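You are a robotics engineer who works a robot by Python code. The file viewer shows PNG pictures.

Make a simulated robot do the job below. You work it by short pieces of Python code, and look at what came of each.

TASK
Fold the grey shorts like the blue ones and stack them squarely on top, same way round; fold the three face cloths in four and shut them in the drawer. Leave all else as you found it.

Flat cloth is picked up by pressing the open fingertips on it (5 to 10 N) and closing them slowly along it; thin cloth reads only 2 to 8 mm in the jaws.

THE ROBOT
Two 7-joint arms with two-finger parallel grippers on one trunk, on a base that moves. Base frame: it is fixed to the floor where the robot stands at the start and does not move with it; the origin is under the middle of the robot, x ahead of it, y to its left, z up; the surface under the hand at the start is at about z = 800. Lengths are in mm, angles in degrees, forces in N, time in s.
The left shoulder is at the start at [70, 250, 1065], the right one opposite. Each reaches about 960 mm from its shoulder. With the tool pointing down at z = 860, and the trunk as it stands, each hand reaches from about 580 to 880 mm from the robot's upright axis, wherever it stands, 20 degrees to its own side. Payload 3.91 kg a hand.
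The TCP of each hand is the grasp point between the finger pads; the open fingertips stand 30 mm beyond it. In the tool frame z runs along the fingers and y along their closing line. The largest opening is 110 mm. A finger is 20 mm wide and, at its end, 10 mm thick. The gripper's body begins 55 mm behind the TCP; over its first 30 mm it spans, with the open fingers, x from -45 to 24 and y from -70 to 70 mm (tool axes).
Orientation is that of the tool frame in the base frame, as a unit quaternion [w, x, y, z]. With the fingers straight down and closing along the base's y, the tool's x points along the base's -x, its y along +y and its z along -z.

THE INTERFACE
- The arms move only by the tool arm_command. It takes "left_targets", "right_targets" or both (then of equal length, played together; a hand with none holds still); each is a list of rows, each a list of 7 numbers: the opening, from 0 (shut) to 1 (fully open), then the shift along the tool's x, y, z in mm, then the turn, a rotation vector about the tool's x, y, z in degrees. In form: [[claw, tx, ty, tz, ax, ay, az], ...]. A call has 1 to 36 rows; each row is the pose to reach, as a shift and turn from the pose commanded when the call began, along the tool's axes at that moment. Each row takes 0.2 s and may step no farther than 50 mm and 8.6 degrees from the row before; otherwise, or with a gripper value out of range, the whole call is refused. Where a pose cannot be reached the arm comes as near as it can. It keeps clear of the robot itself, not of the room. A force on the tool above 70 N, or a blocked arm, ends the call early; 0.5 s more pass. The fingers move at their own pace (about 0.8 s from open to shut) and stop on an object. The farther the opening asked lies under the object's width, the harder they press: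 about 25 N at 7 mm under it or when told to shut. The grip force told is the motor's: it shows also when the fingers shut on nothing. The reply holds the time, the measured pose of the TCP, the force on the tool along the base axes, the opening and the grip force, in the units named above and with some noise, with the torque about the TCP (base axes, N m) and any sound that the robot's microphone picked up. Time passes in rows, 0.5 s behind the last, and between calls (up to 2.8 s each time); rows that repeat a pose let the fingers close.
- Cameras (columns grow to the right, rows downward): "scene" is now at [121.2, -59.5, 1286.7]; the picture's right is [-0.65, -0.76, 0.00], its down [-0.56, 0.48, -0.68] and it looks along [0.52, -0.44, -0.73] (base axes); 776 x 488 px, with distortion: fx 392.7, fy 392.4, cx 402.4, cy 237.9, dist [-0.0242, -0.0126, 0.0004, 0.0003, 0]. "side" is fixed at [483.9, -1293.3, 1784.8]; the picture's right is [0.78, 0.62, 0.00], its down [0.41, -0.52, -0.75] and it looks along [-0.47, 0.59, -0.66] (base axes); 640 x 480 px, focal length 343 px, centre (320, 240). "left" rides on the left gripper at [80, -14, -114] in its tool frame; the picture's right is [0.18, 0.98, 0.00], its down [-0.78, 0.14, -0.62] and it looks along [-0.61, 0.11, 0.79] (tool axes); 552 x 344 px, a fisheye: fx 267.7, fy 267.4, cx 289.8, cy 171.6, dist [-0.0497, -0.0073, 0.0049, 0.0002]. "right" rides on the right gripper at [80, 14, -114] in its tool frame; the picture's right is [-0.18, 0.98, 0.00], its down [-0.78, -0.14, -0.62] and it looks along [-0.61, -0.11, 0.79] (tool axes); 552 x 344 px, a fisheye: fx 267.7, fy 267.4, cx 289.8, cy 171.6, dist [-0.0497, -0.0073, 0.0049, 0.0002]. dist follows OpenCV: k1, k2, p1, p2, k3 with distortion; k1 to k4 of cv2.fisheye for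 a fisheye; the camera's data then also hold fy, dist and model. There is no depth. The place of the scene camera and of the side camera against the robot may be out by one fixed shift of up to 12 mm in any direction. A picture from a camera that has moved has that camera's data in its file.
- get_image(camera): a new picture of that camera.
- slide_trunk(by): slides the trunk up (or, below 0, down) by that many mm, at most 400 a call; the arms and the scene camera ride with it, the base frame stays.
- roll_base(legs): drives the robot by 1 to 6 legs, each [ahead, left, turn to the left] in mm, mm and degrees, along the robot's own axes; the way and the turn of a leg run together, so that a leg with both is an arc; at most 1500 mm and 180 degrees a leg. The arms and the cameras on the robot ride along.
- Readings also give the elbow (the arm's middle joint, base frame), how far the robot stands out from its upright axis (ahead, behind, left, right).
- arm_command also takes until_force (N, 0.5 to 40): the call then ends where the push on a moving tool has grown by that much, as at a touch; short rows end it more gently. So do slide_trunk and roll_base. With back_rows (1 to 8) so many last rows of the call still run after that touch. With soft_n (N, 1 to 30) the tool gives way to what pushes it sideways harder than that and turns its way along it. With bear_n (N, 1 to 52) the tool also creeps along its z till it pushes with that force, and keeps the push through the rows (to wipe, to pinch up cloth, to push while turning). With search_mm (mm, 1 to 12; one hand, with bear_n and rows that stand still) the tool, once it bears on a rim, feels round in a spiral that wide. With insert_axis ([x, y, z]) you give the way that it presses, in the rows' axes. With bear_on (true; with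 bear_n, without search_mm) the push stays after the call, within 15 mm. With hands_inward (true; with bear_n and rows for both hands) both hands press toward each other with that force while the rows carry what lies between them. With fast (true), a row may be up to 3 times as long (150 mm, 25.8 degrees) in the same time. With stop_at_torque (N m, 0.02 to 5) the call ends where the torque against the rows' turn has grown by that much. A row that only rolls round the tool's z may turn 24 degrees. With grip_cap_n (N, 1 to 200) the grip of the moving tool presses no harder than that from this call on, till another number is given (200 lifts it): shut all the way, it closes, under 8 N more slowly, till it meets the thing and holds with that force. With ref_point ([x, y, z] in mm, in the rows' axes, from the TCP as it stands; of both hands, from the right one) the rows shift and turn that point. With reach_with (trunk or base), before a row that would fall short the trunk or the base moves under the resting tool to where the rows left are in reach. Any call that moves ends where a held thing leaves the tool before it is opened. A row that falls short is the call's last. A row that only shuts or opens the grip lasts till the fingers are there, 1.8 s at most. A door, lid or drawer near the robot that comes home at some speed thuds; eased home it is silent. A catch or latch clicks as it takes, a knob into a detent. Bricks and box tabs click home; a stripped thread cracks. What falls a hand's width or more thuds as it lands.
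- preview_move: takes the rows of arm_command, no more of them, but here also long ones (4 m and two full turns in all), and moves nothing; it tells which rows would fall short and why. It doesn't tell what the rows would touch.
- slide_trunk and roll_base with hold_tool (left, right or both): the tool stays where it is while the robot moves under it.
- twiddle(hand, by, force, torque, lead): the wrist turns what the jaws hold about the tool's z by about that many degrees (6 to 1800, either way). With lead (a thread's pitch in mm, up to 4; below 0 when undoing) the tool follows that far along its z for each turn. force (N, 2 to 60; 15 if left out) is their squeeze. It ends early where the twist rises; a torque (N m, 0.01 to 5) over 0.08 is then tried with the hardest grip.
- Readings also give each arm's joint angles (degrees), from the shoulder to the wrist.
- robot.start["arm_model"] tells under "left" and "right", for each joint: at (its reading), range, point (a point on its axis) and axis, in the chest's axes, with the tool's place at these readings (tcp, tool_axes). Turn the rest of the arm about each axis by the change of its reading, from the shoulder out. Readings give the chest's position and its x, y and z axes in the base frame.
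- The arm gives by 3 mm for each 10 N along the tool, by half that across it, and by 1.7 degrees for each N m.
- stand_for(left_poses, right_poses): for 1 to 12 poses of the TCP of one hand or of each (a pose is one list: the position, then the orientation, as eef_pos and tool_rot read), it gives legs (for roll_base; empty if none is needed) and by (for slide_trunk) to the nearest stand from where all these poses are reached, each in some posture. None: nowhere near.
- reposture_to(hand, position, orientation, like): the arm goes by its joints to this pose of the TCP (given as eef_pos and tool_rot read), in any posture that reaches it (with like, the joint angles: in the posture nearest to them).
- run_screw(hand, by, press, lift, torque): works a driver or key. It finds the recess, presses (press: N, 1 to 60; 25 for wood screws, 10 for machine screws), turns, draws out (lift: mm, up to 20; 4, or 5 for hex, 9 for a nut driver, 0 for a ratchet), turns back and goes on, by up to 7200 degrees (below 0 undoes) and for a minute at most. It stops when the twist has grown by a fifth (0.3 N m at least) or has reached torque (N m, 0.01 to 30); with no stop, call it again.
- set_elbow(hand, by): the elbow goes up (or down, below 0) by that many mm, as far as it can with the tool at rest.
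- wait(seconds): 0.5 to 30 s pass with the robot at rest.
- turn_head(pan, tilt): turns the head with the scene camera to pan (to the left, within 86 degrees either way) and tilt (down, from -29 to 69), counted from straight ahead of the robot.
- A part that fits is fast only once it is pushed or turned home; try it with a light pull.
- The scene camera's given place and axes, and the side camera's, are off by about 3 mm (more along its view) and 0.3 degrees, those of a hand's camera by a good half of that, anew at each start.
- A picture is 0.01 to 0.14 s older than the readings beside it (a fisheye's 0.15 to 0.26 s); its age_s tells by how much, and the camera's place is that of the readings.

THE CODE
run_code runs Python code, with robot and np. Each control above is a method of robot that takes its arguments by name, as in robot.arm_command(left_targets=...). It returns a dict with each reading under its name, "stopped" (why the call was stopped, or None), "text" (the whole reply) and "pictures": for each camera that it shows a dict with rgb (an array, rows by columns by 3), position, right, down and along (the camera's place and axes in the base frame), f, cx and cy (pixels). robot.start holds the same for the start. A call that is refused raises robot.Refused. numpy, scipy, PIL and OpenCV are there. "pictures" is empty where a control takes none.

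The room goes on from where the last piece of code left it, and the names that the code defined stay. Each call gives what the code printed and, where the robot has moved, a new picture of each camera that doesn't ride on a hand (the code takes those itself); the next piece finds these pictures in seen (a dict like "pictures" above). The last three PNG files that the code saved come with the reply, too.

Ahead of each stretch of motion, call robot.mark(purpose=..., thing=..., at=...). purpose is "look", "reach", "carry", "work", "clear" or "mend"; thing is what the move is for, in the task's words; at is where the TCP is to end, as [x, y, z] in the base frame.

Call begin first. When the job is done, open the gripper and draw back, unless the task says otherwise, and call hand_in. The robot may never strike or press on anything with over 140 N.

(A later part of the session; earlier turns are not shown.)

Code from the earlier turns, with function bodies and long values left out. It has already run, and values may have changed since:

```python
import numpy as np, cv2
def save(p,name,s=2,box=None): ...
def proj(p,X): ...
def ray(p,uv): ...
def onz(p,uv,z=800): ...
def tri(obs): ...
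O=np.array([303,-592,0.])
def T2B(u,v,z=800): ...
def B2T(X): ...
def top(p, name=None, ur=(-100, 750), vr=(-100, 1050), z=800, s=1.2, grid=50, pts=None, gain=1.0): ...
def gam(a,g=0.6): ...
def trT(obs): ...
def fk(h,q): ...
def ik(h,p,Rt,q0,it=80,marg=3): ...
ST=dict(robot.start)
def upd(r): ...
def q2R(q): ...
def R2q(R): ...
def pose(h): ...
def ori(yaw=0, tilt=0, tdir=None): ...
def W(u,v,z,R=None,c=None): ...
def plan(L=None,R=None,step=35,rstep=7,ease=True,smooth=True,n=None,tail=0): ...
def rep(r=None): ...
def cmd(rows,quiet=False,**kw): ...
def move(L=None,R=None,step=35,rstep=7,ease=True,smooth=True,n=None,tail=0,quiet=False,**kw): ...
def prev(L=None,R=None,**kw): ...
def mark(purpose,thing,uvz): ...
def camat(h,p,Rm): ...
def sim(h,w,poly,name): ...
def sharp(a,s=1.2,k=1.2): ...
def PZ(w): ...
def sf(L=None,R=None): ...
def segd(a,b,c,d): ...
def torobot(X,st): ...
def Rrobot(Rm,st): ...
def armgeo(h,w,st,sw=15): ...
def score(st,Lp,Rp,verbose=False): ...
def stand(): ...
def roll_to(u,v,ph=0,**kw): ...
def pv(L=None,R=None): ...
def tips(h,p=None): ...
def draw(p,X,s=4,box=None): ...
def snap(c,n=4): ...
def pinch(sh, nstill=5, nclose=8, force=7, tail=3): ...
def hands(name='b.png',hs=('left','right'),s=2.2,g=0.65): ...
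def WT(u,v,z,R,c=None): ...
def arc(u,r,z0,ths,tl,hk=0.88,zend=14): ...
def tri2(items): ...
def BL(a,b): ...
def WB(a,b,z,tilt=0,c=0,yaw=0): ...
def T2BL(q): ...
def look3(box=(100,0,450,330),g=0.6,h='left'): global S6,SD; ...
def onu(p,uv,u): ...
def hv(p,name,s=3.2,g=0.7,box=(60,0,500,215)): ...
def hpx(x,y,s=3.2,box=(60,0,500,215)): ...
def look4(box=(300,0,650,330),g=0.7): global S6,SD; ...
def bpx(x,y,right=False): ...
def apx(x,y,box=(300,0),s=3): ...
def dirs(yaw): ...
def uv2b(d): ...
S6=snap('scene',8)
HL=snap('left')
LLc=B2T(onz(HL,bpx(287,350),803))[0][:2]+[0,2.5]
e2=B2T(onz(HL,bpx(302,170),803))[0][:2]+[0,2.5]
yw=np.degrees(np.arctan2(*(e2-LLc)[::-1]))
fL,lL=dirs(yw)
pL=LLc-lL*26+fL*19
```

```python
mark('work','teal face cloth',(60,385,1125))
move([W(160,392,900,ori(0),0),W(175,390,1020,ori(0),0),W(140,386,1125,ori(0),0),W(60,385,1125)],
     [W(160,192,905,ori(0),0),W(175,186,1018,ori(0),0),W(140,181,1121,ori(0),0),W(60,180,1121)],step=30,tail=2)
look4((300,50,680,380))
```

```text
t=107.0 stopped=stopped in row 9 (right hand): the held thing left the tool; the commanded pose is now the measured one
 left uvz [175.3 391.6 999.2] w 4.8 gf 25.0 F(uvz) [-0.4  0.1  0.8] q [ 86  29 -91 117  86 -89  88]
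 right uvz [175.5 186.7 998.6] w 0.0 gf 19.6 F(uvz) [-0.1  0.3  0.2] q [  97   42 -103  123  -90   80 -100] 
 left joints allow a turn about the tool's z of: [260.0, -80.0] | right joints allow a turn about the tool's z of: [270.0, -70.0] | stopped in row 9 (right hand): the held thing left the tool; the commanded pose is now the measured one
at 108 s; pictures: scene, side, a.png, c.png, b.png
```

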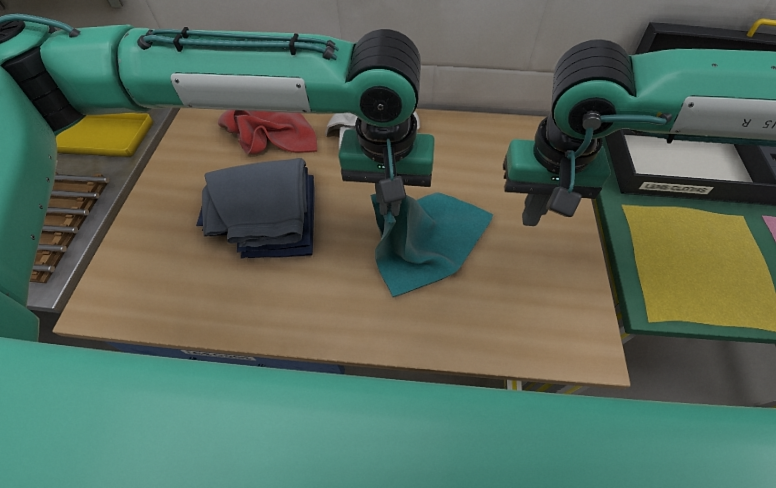

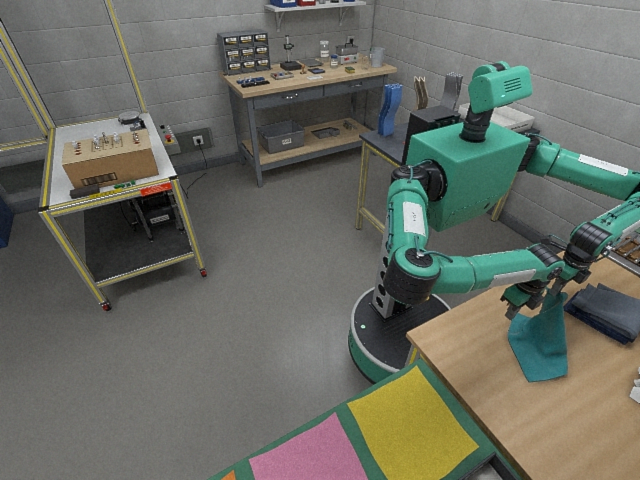

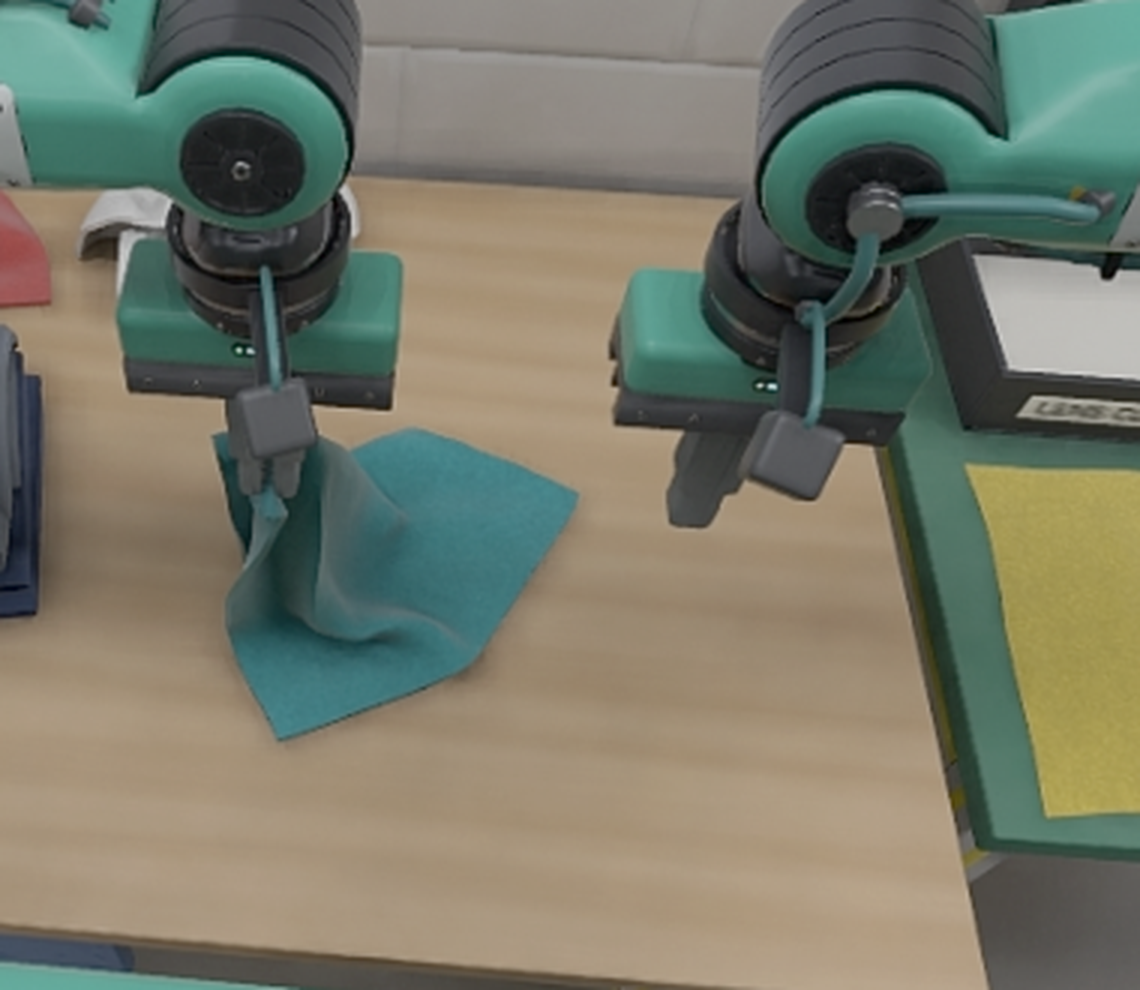

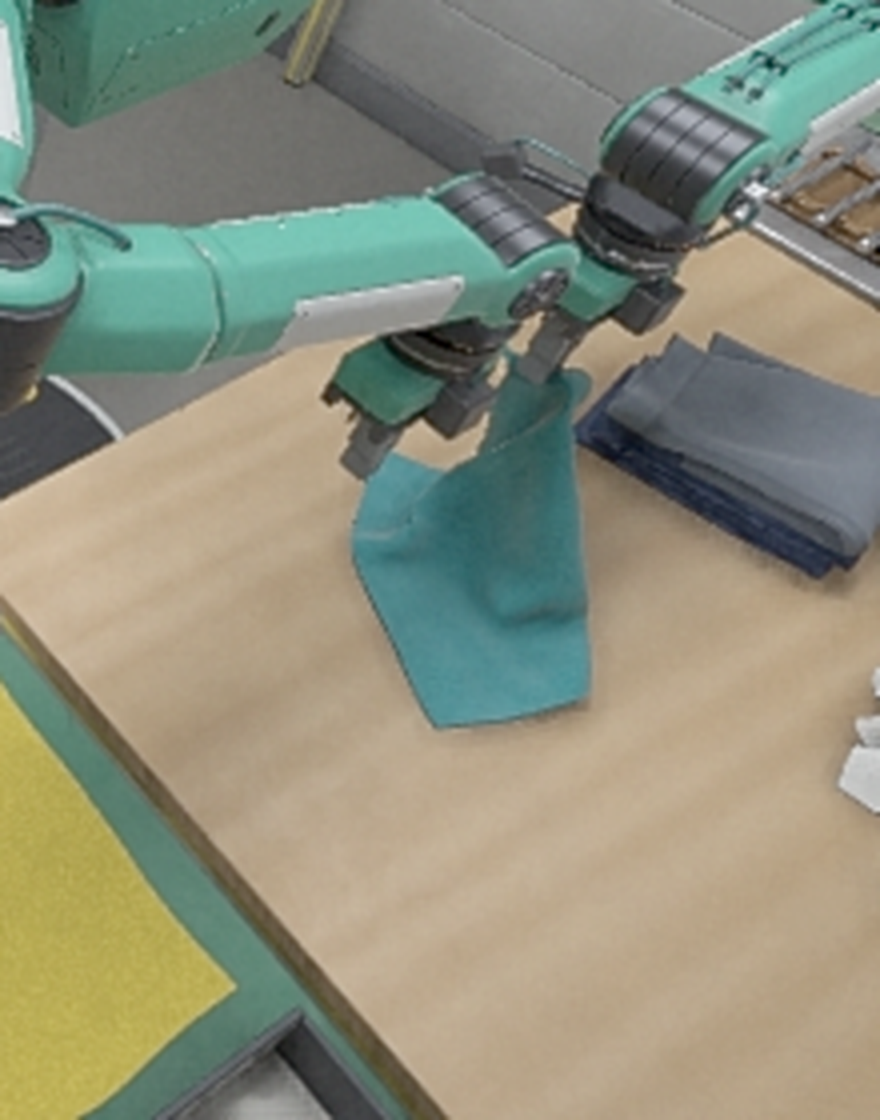

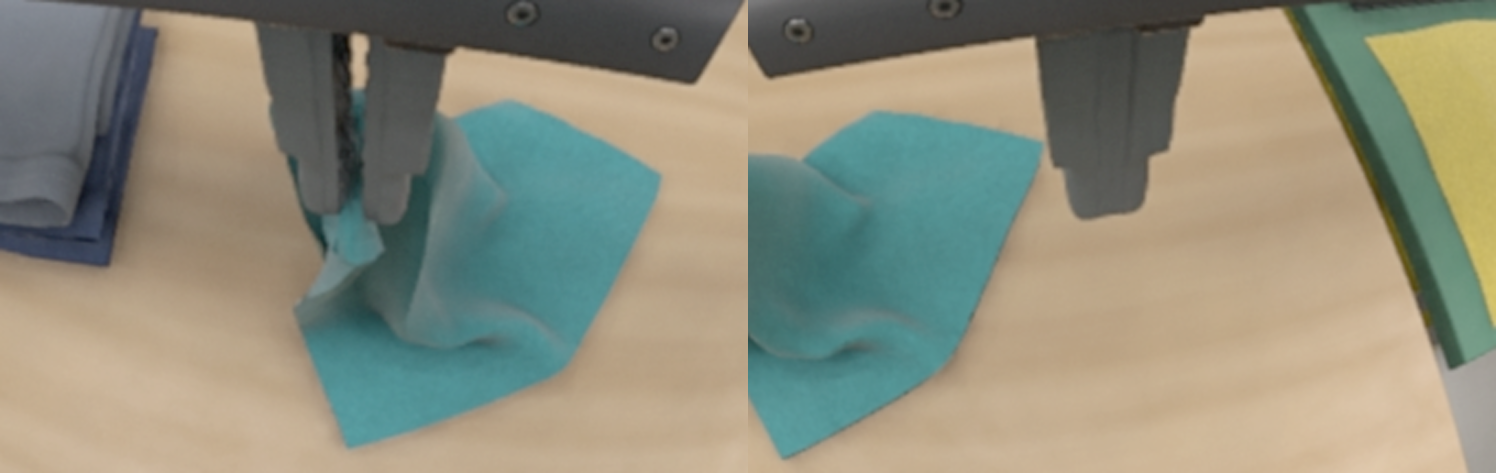

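```python
c=B2T(onz(HL,bpx(349,448),802))[0][:2];e1=B2T(onz(HL,bpx(305,335),802))[0][:2];e2=B2T(onz(HL,bpx(460,410),802))[0][:2]
def ang(d): return np.degrees(np.arctan2(d[1],d[0]))
print(c,ang(e1-c),ang(e2-c))
ye=ang(e1-c);yw=ye-90;fR,lR=dirs(yw);pR=c+lR*26+fR*19
Lw=[WT(235,455,955,ori(-30,18,ye+180),0),WT(275,480,925,ori(-45,30,ye+180),0)]
Rw=[W(150,280,960,ori(-25),0.3),W(*pR,885,ori(yw),44/110)]
rows=plan(Lw,Rw,step=28);print(robot.preview_move(**rows)['text'])
pv(Lw+[Lw[-1]],Rw+[W(*pR,829,ori(yw))])
```

```text
[108.04053063 379.01482699] 30.96379575843184 -61.060703482851636
every row is in reach
every row is in reach
at 108 s; pictures: scene, side
```

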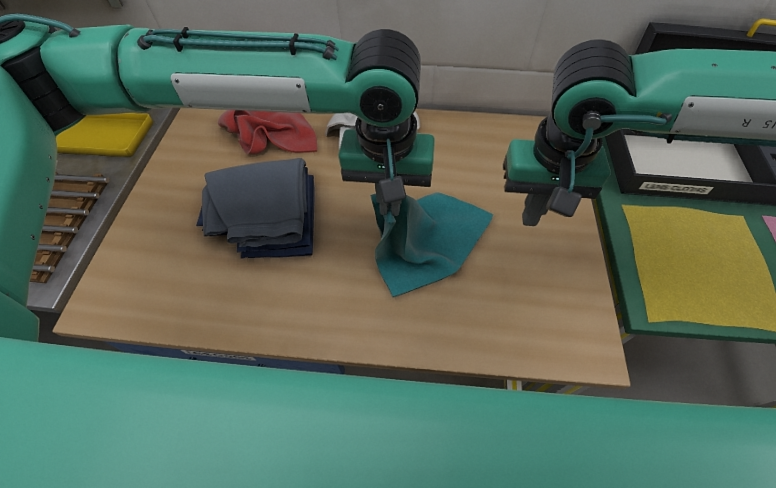

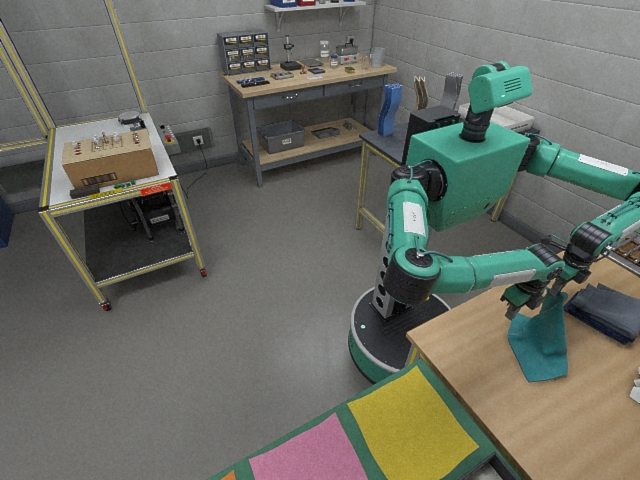

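```python
mark('mend','teal face cloth',(*pR,885))
cmd(rows)
HR=snap('right');top(HR,'t1.png',ur=(40,260),vr=(270,490),z=799,s=3.5,grid=10,pts=[c,pR])
hands()
```

```text
t=111.2 stopped=None
 left uvz [286.9 488.3 951.4] w 4.6 gf 24.7 F(uvz) [-0.4 -0.4  0.1] q [ 76  35 -84  85 108 -92   4]
 right uvz [139.4 375.1 885.6] w 44.1 gf 0.0 F(uvz) [ 0.3  0.  -0.6] q [  83   13 -106  109 -103   76  -22] 
 left joints allow a turn about the tool's z of: [170.0, -190.0] | right joints allow a turn about the tool's z of: [210.0, -150.0]
at 111 s; pictures: scene, side, t1.png, b.png
```

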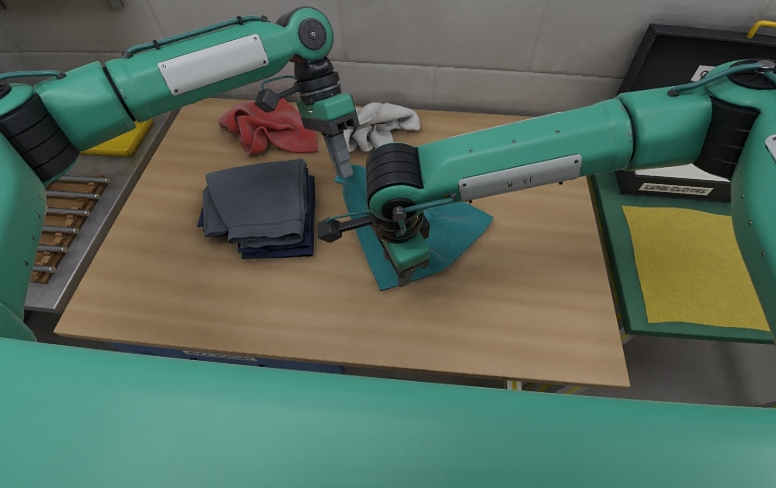

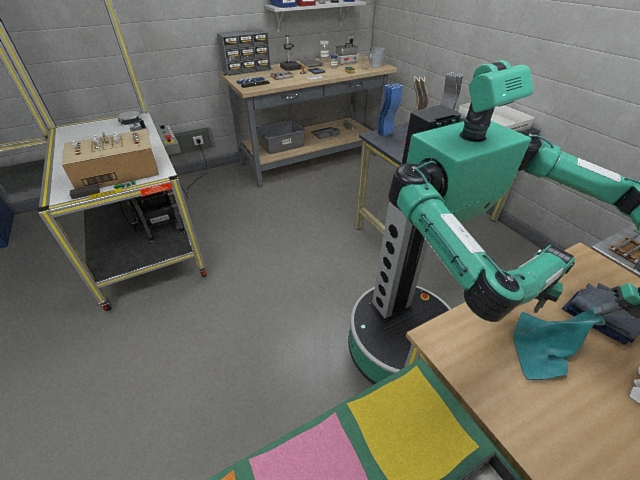

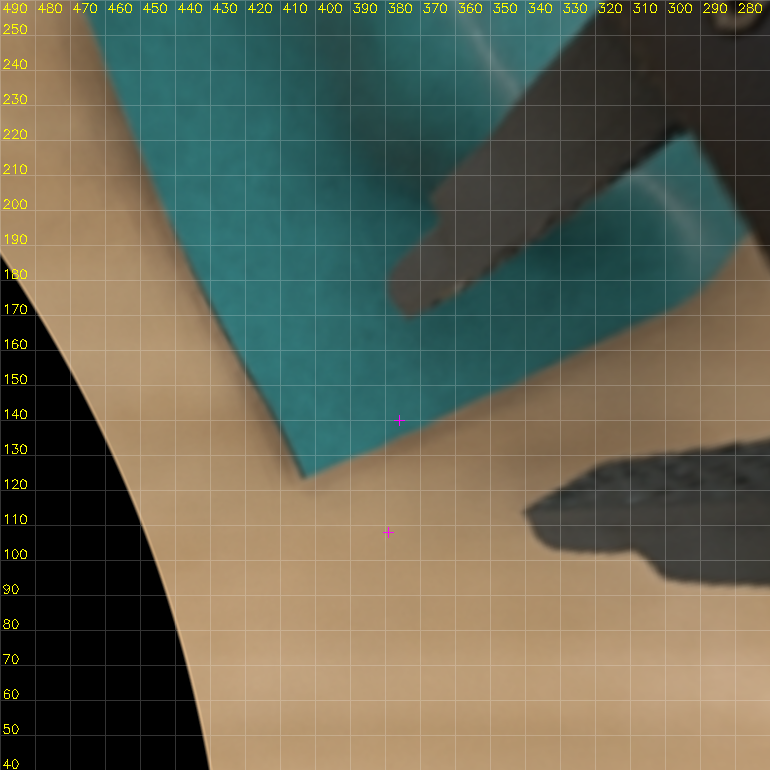

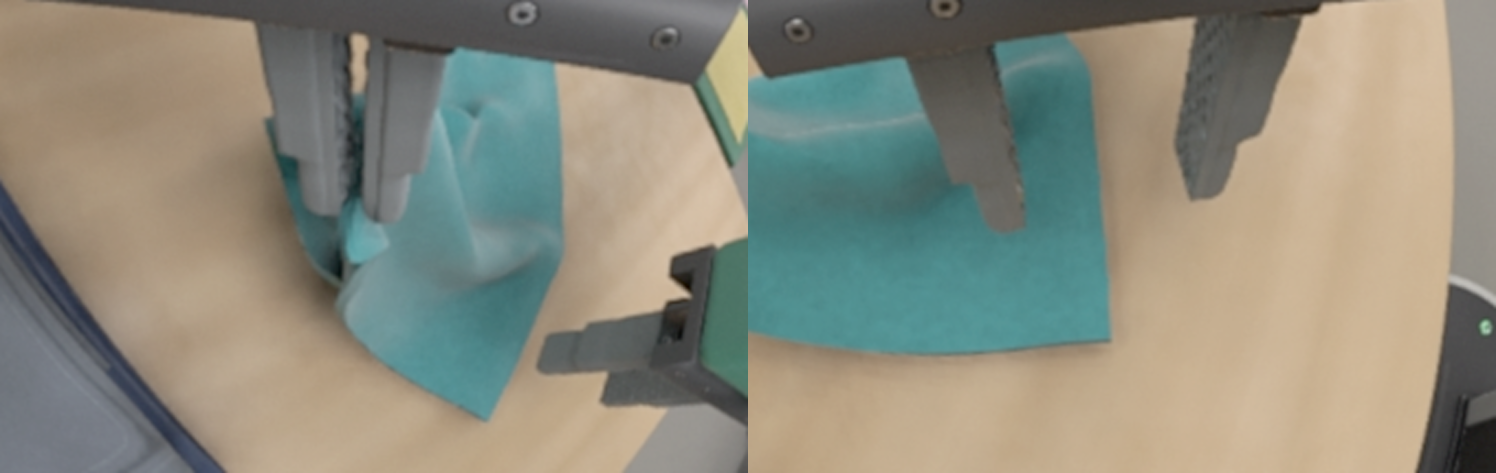

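```python
c=np.array([123.5,403.5]);yw=-64;fR,lR=dirs(yw);pR=c+lR*27+fR*19
pv(None,[W(*pR,829,ori(yw))])
move(None,[W(*pR,858,ori(yw),44/110),W(*pR,834)],step=18,quiet=True)
pinch({'right':uv2b(lR*18)},nstill=5,nclose=8)
hands()
```

```text
every row is in reach
t=116.2 stopped=None
 left uvz [286.5 487.7 951.7] w 4.6 gf 24.9 F(uvz) [-0.5 -0.6 -0.1] q [ 76  35 -84  85 108 -92   4]
 right uvz [171.5 406.5 828.9] w 6.3 gf 6.1 F(uvz) [-1.6 -1.6  6.7] q [  78    8 -107   96 -105   73  -23] 
 right joints allow a turn about the tool's z of: [230.0, -150.0]
at 116 s; pictures: scene, side, b.png
```

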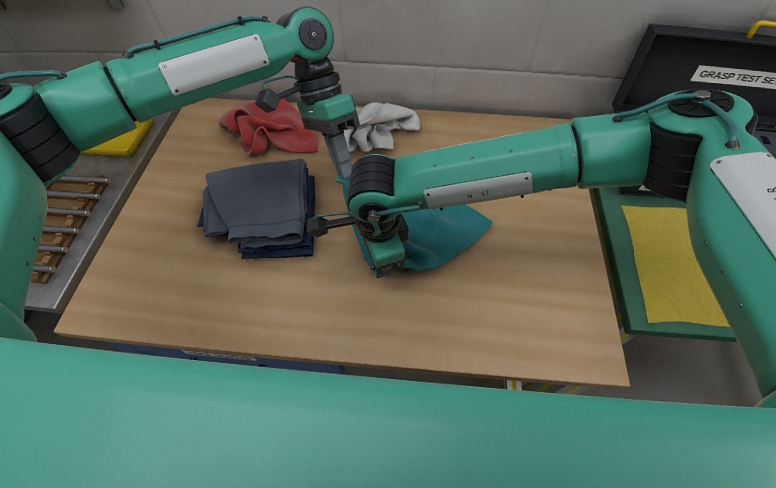

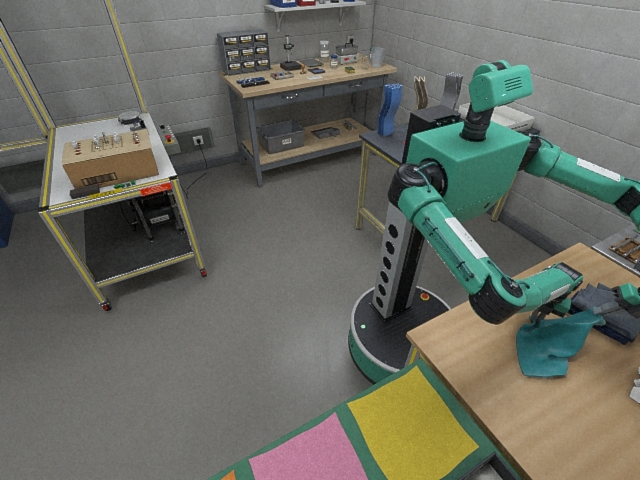

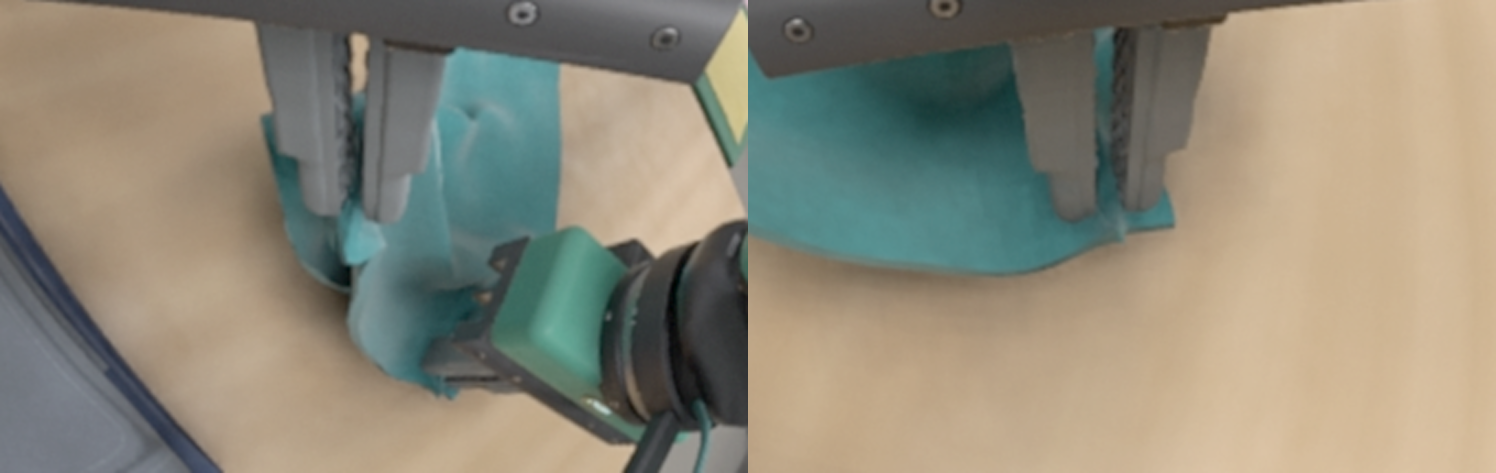

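```python
def tipT(h):
    p,Rm=pose(h);return B2T(p+30*Rm[:,2])
def pairw(cu,cv,cz,ang_,dz,d,RL,RR,c=0):
    # ang_: yaw of the line from right to left hand (0 = along +v)
    hl=np.sqrt(max(d*d-dz*dz,0))/2;f,l=dirs(ang_);cc=np.array([cu,cv])
    return WT(*(cc+l*hl),cz+dz/2,RL,c),WT(*(cc-l*hl),cz-dz/2,RR,c)
def pairs(lst):
    w=[pairw(*a) for a in lst];return [x[0] for x in w],[x[1] for x in w]
print(tipT('left'),tipT('right'),np.linalg.norm(tipT('left')-tipT('right')))
Lw,Rw=pairs([(225,410,930,-48,70,180,ori(-40,22,211),ori(-52)),(195,340,1040,-25,20,184,ori(-22,10,240),ori(-28)),(125,290,1095,-6,0,185,ori(-5),ori(-6)),(55,280,1090,0,0,185,ori(0),ori(0))])
rows=plan(Lw,Rw,step=28,tail=2);print(robot.preview_move(**rows)['text'])
mark('work','teal face cloth',(55,372,1120))
cmd(rows);look4((300,50,680,380))
```

```text
[273.84755919 479.92178805 925.65844262] [171.51559229 406.54206621 798.9       ] 178.67321512003838
every row is in reach
t=121.2 stopped=None
 left uvz [  54.6  373.5 1119.6] w 4.6 gf 25.2 F(uvz) [-0.5 -0.3  0.7] q [101  24 -83 131 105 -92 107]
 right uvz [  55.1  187.7 1115.8] w 4.2 gf 24.8 F(uvz) [ 0.   0.  -0.3] q [105  45 -88 140 -73  90 -85] 
 left joints allow a turn about the tool's z of: [280.0, -70.0] | right joints allow a turn about the tool's z of: [290.0, -90.0]
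at 125 s; pictures: scene, side, a.png, c.png, b.png
```

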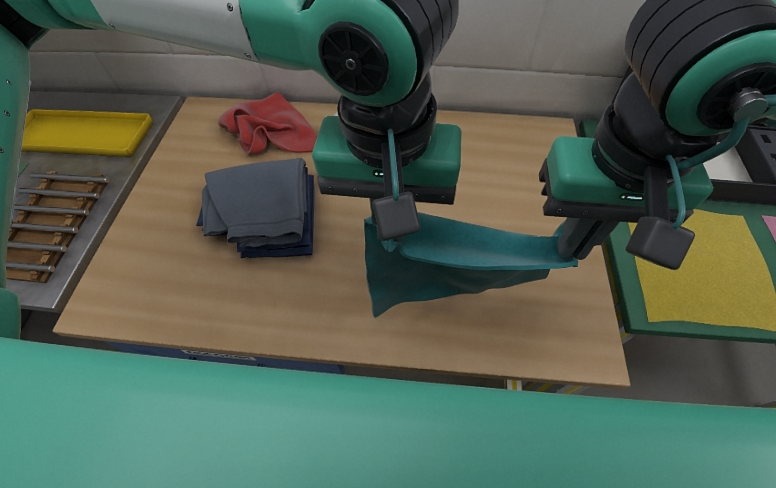

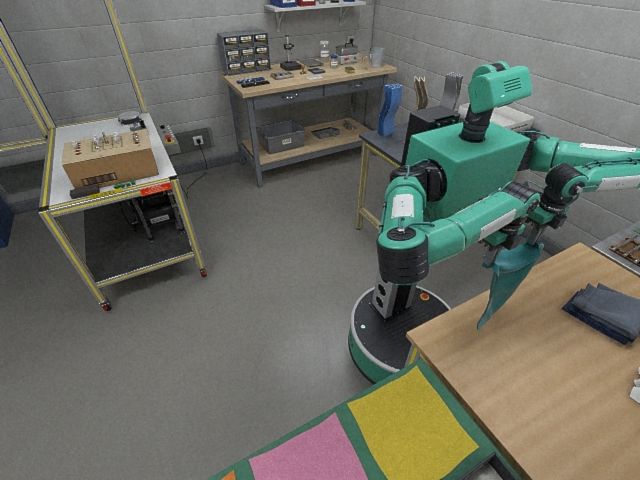

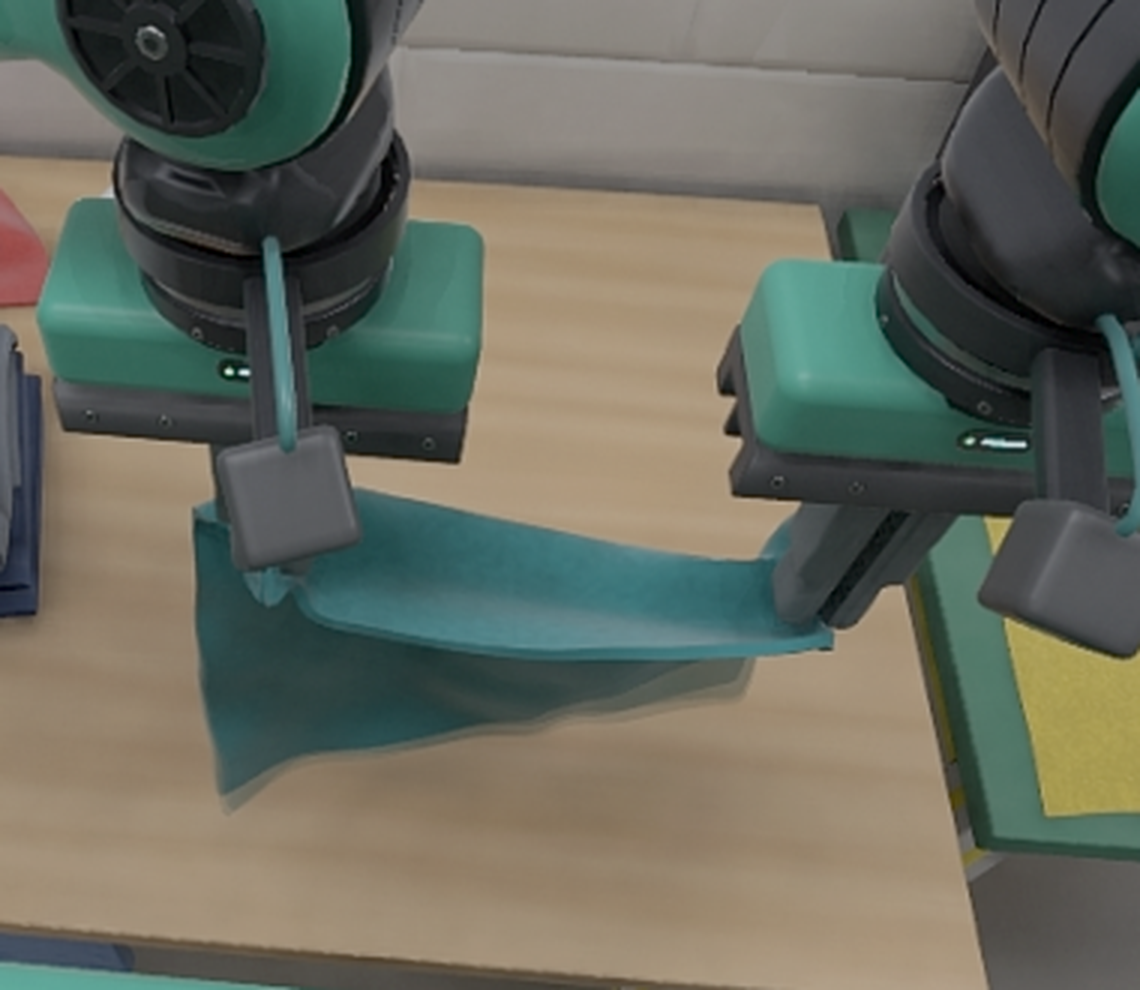

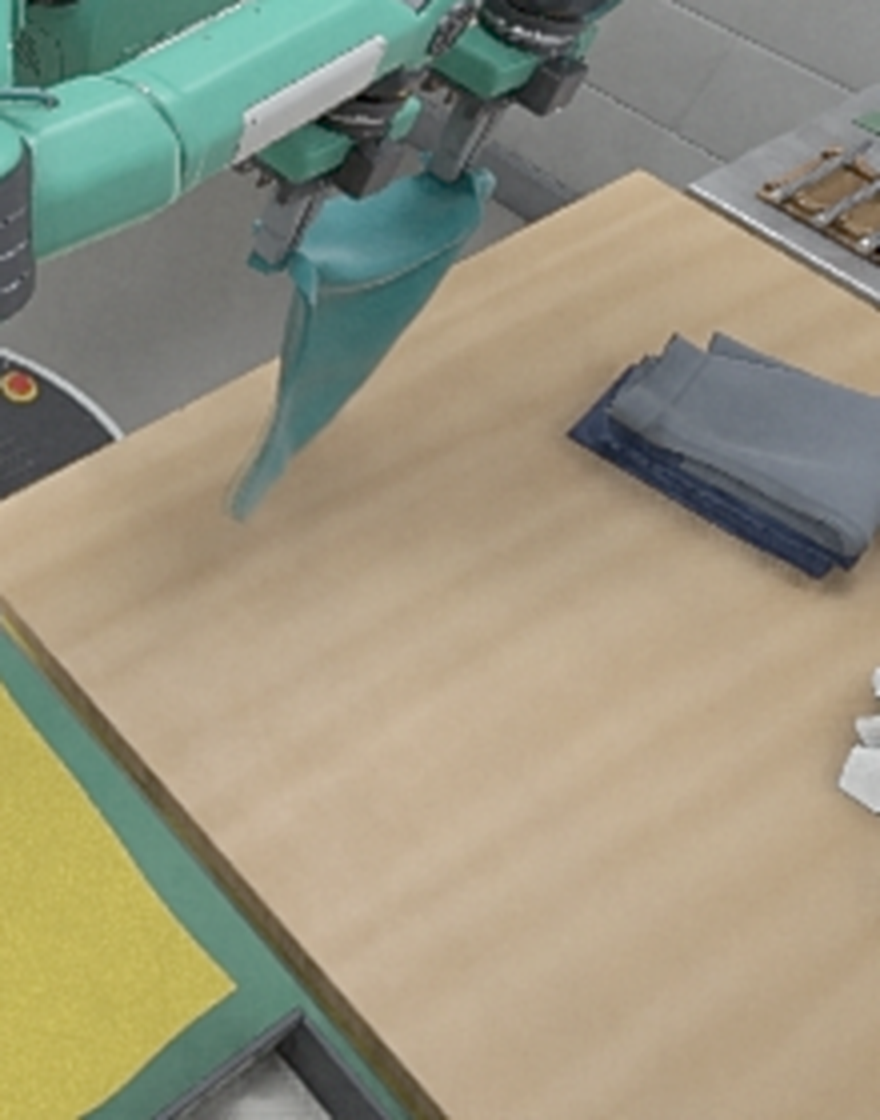

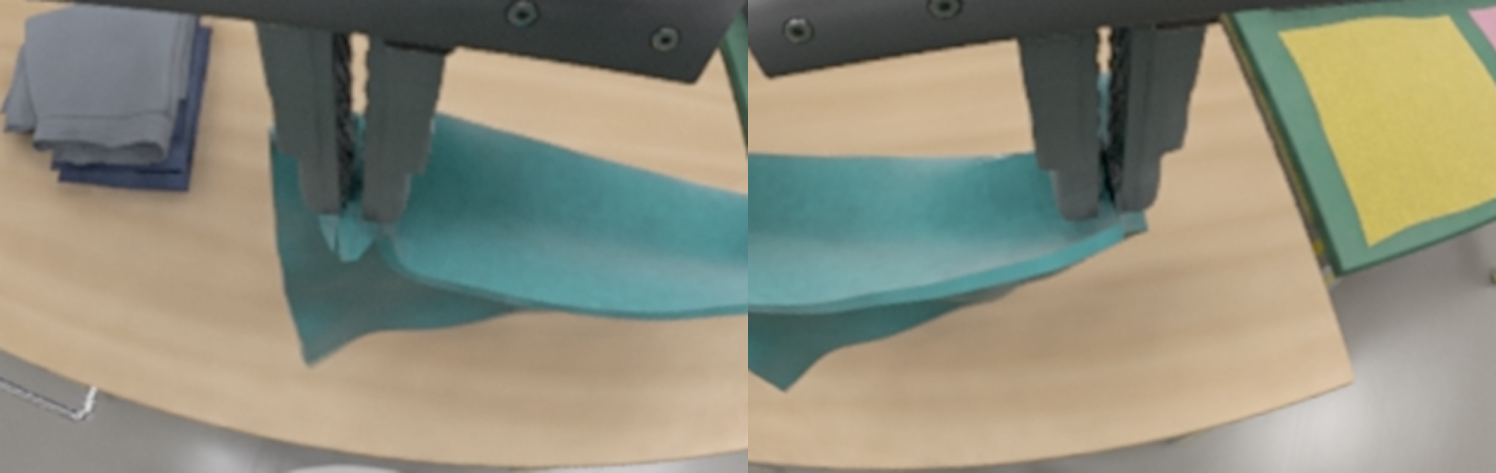

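```python
R0=ori(0)
def pz(u,z,d=194,cv=280,c=0,Rm=None): 
    Rm=R0 if Rm is None else Rm
    return (u,cv,z,0,0,d,Rm,Rm,c)
Lw,Rw=pairs([pz(25,1050,190),pz(65,1015),pz(170,955),pz(280,905)])
rows=plan(Lw,Rw,step=25,tail=1);print(robot.preview_move(**rows)['text'])
mark('work','teal face cloth',(280,377,935))
cmd(rows)
S6=snap('scene');top(S6,'t1.png',ur=(-20,450),vr=(60,520),z=802,s=2,grid=20,gain=1.3)
save(gam(snap('side')['rgb'],0.7),'c.png',5,(460,270,640,420));hands()
```

```text
right hand would fall short: row 3 (row 3: joint 4 at its end (1 is at the shoulder); short by 18.0 mm and 0.0 degrees; another posture of the arm reaches the last pose; with reach_with the robot looks for a place from which the rows are in reach)
t=125.6 stopped=None
 left uvz [  26.2  375.2 1076.5] w 4.6 gf 24.8 F(uvz) [-0.5  0.1  0.4] q [ 98  23 -87 136  99 -89 113]
 right uvz [  31.3  186.5 1094.9] w 4.2 gf 24.9 F(uvz) [ 0.1  0.1 -0.1] q [104  45 -89 144 -76  88 -80] 
 right hand out of reach, approached as far as the arm can: row 3 (row 3: joint 4 at its end (1 is at the shoulder); short by 18.0 mm and 0.0 degrees) | left joints allow a turn about the tool's z of: [280.0, -60.0] | right joints allow a turn about the tool's z of: [280.0, -90.0]
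at 129 s; pictures: scene, side, t1.png, c.png, b.png
```

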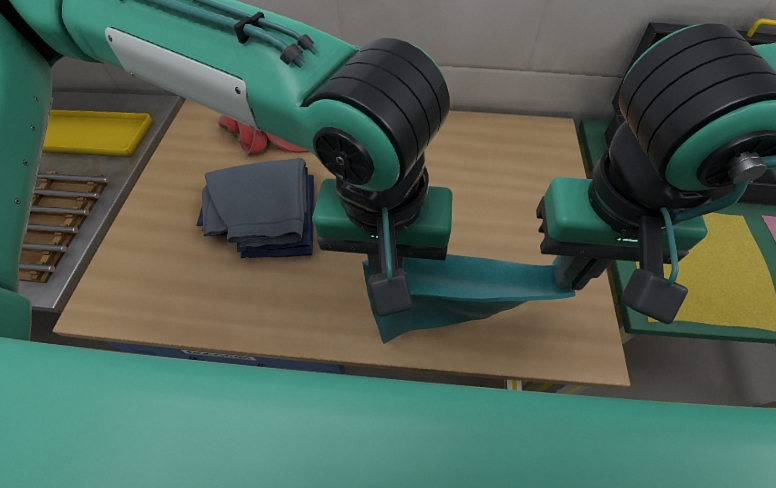

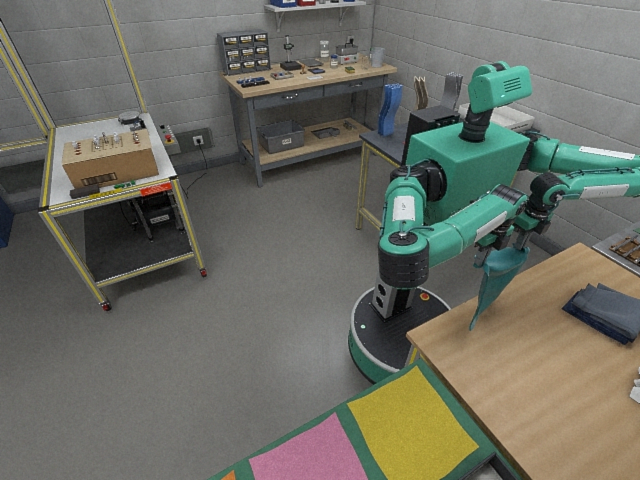

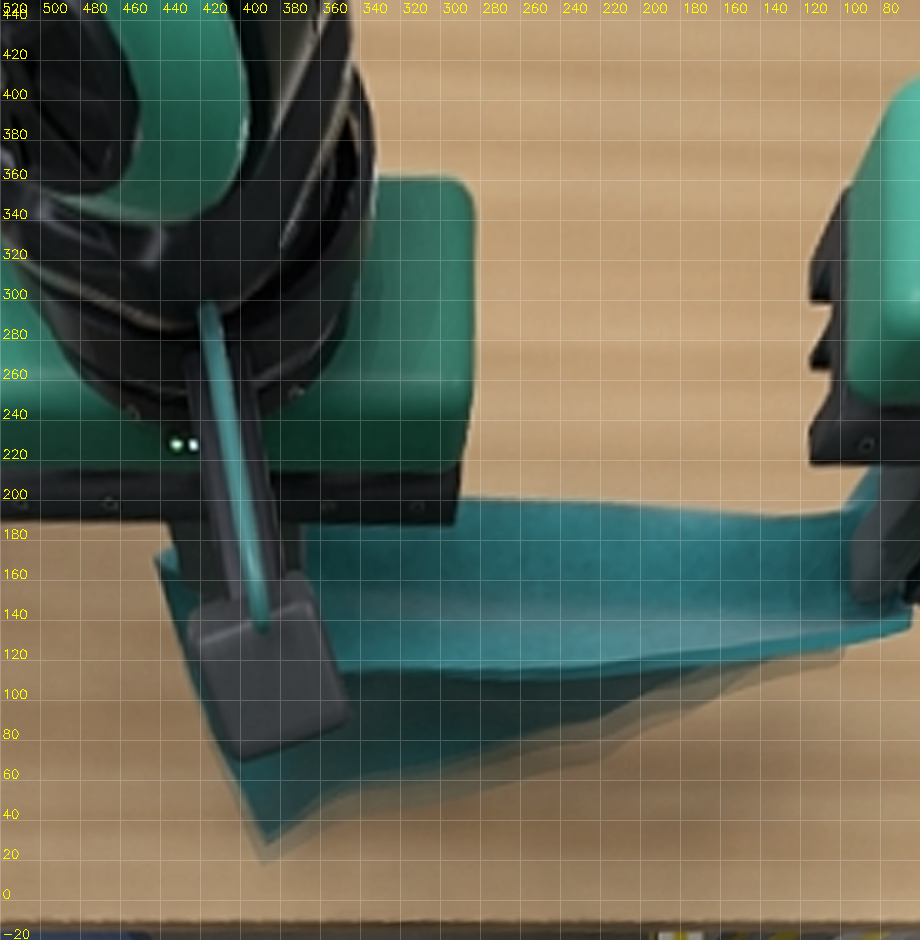

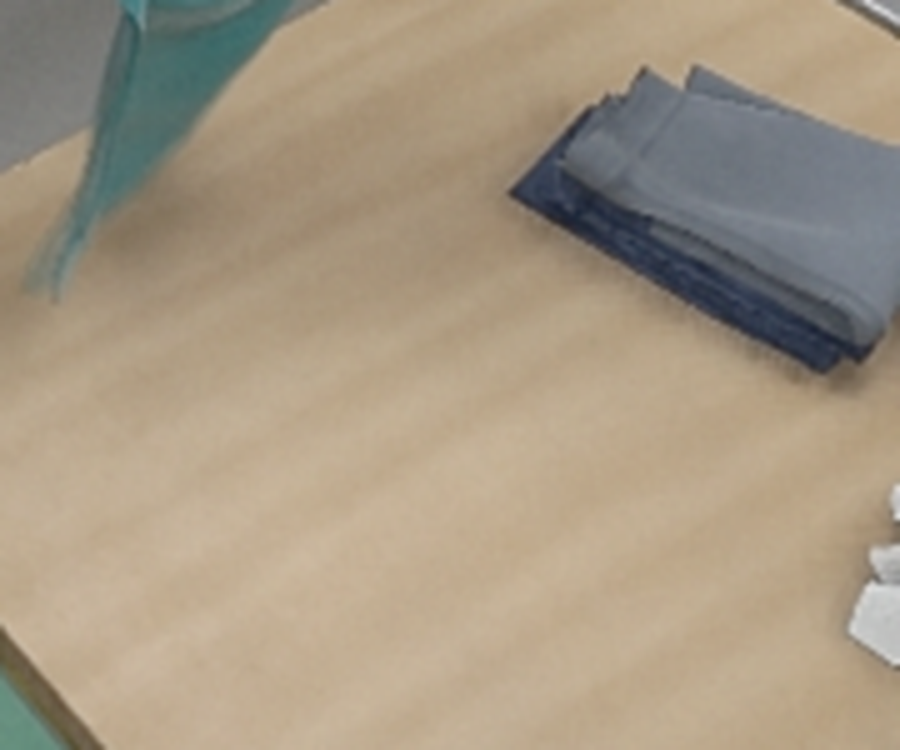

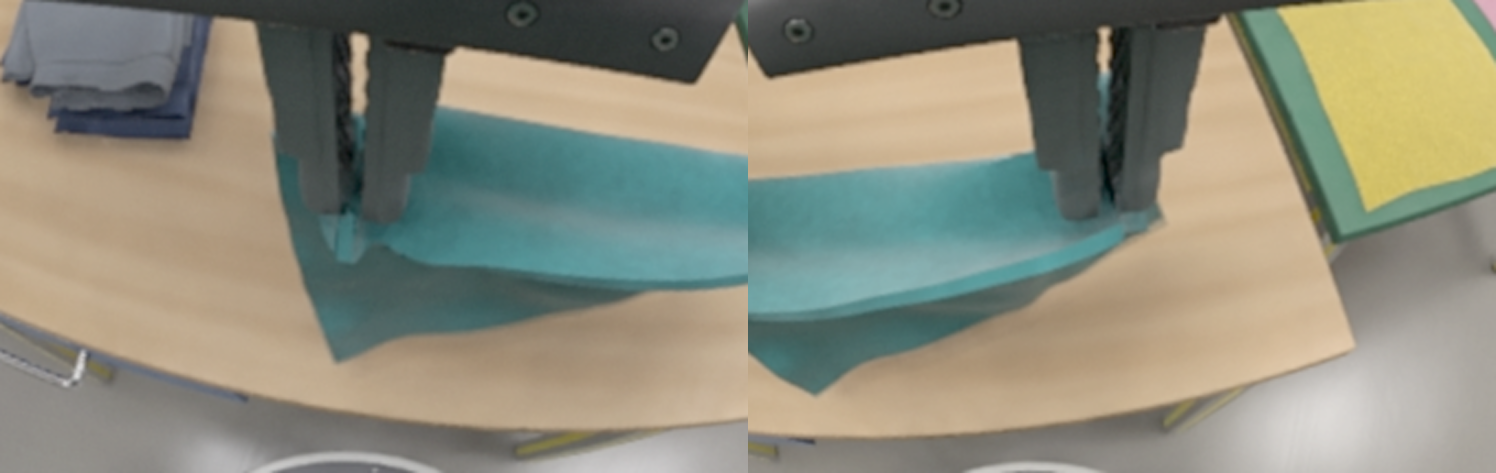

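```python
def go(L=None,R=None,quiet=False,pk={},**kw):
    rows=plan(L,R,**kw);t=robot.preview_move(**rows)['text']
    if 'every row is in reach' not in t: raise RuntimeError(t)
    r=cmd(rows,quiet=quiet,**pk)
    if r['stopped'] and not pk: raise RuntimeError('stopped: '+str(r['stopped']))
    return r
Lw,Rw=pairs([pz(62,1022),pz(170,960),pz(290,905)])
go(Lw,Rw,step=25,tail=1)
S6=snap('scene');top(S6,'t1.png',ur=(-20,450),vr=(60,520),z=802,s=2,grid=20,gain=1.3)
save(gam(snap('side')['rgb'],0.7),'c.png',5,(460,270,640,420));hands()
```

```text
t=133.1 stopped=None
 left uvz [289.4 378.2 935.9] w 4.6 gf 24.8 F(uvz) [-0.5 -0.2  0.7] q [ 86  22 -98  94  85 -81  73]
 right uvz [289.1 183.5 934.8] w 4.2 gf 25.0 F(uvz) [-0.2  0.2 -0.1] q [  87   36 -100  100  -95   79 -116] 
 left joints allow a turn about the tool's z of: [240.0, -100.0] | right joints allow a turn about the tool's z of: [290.0, -50.0]
at 133 s; pictures: scene, side, t1.png, c.png, b.png
```

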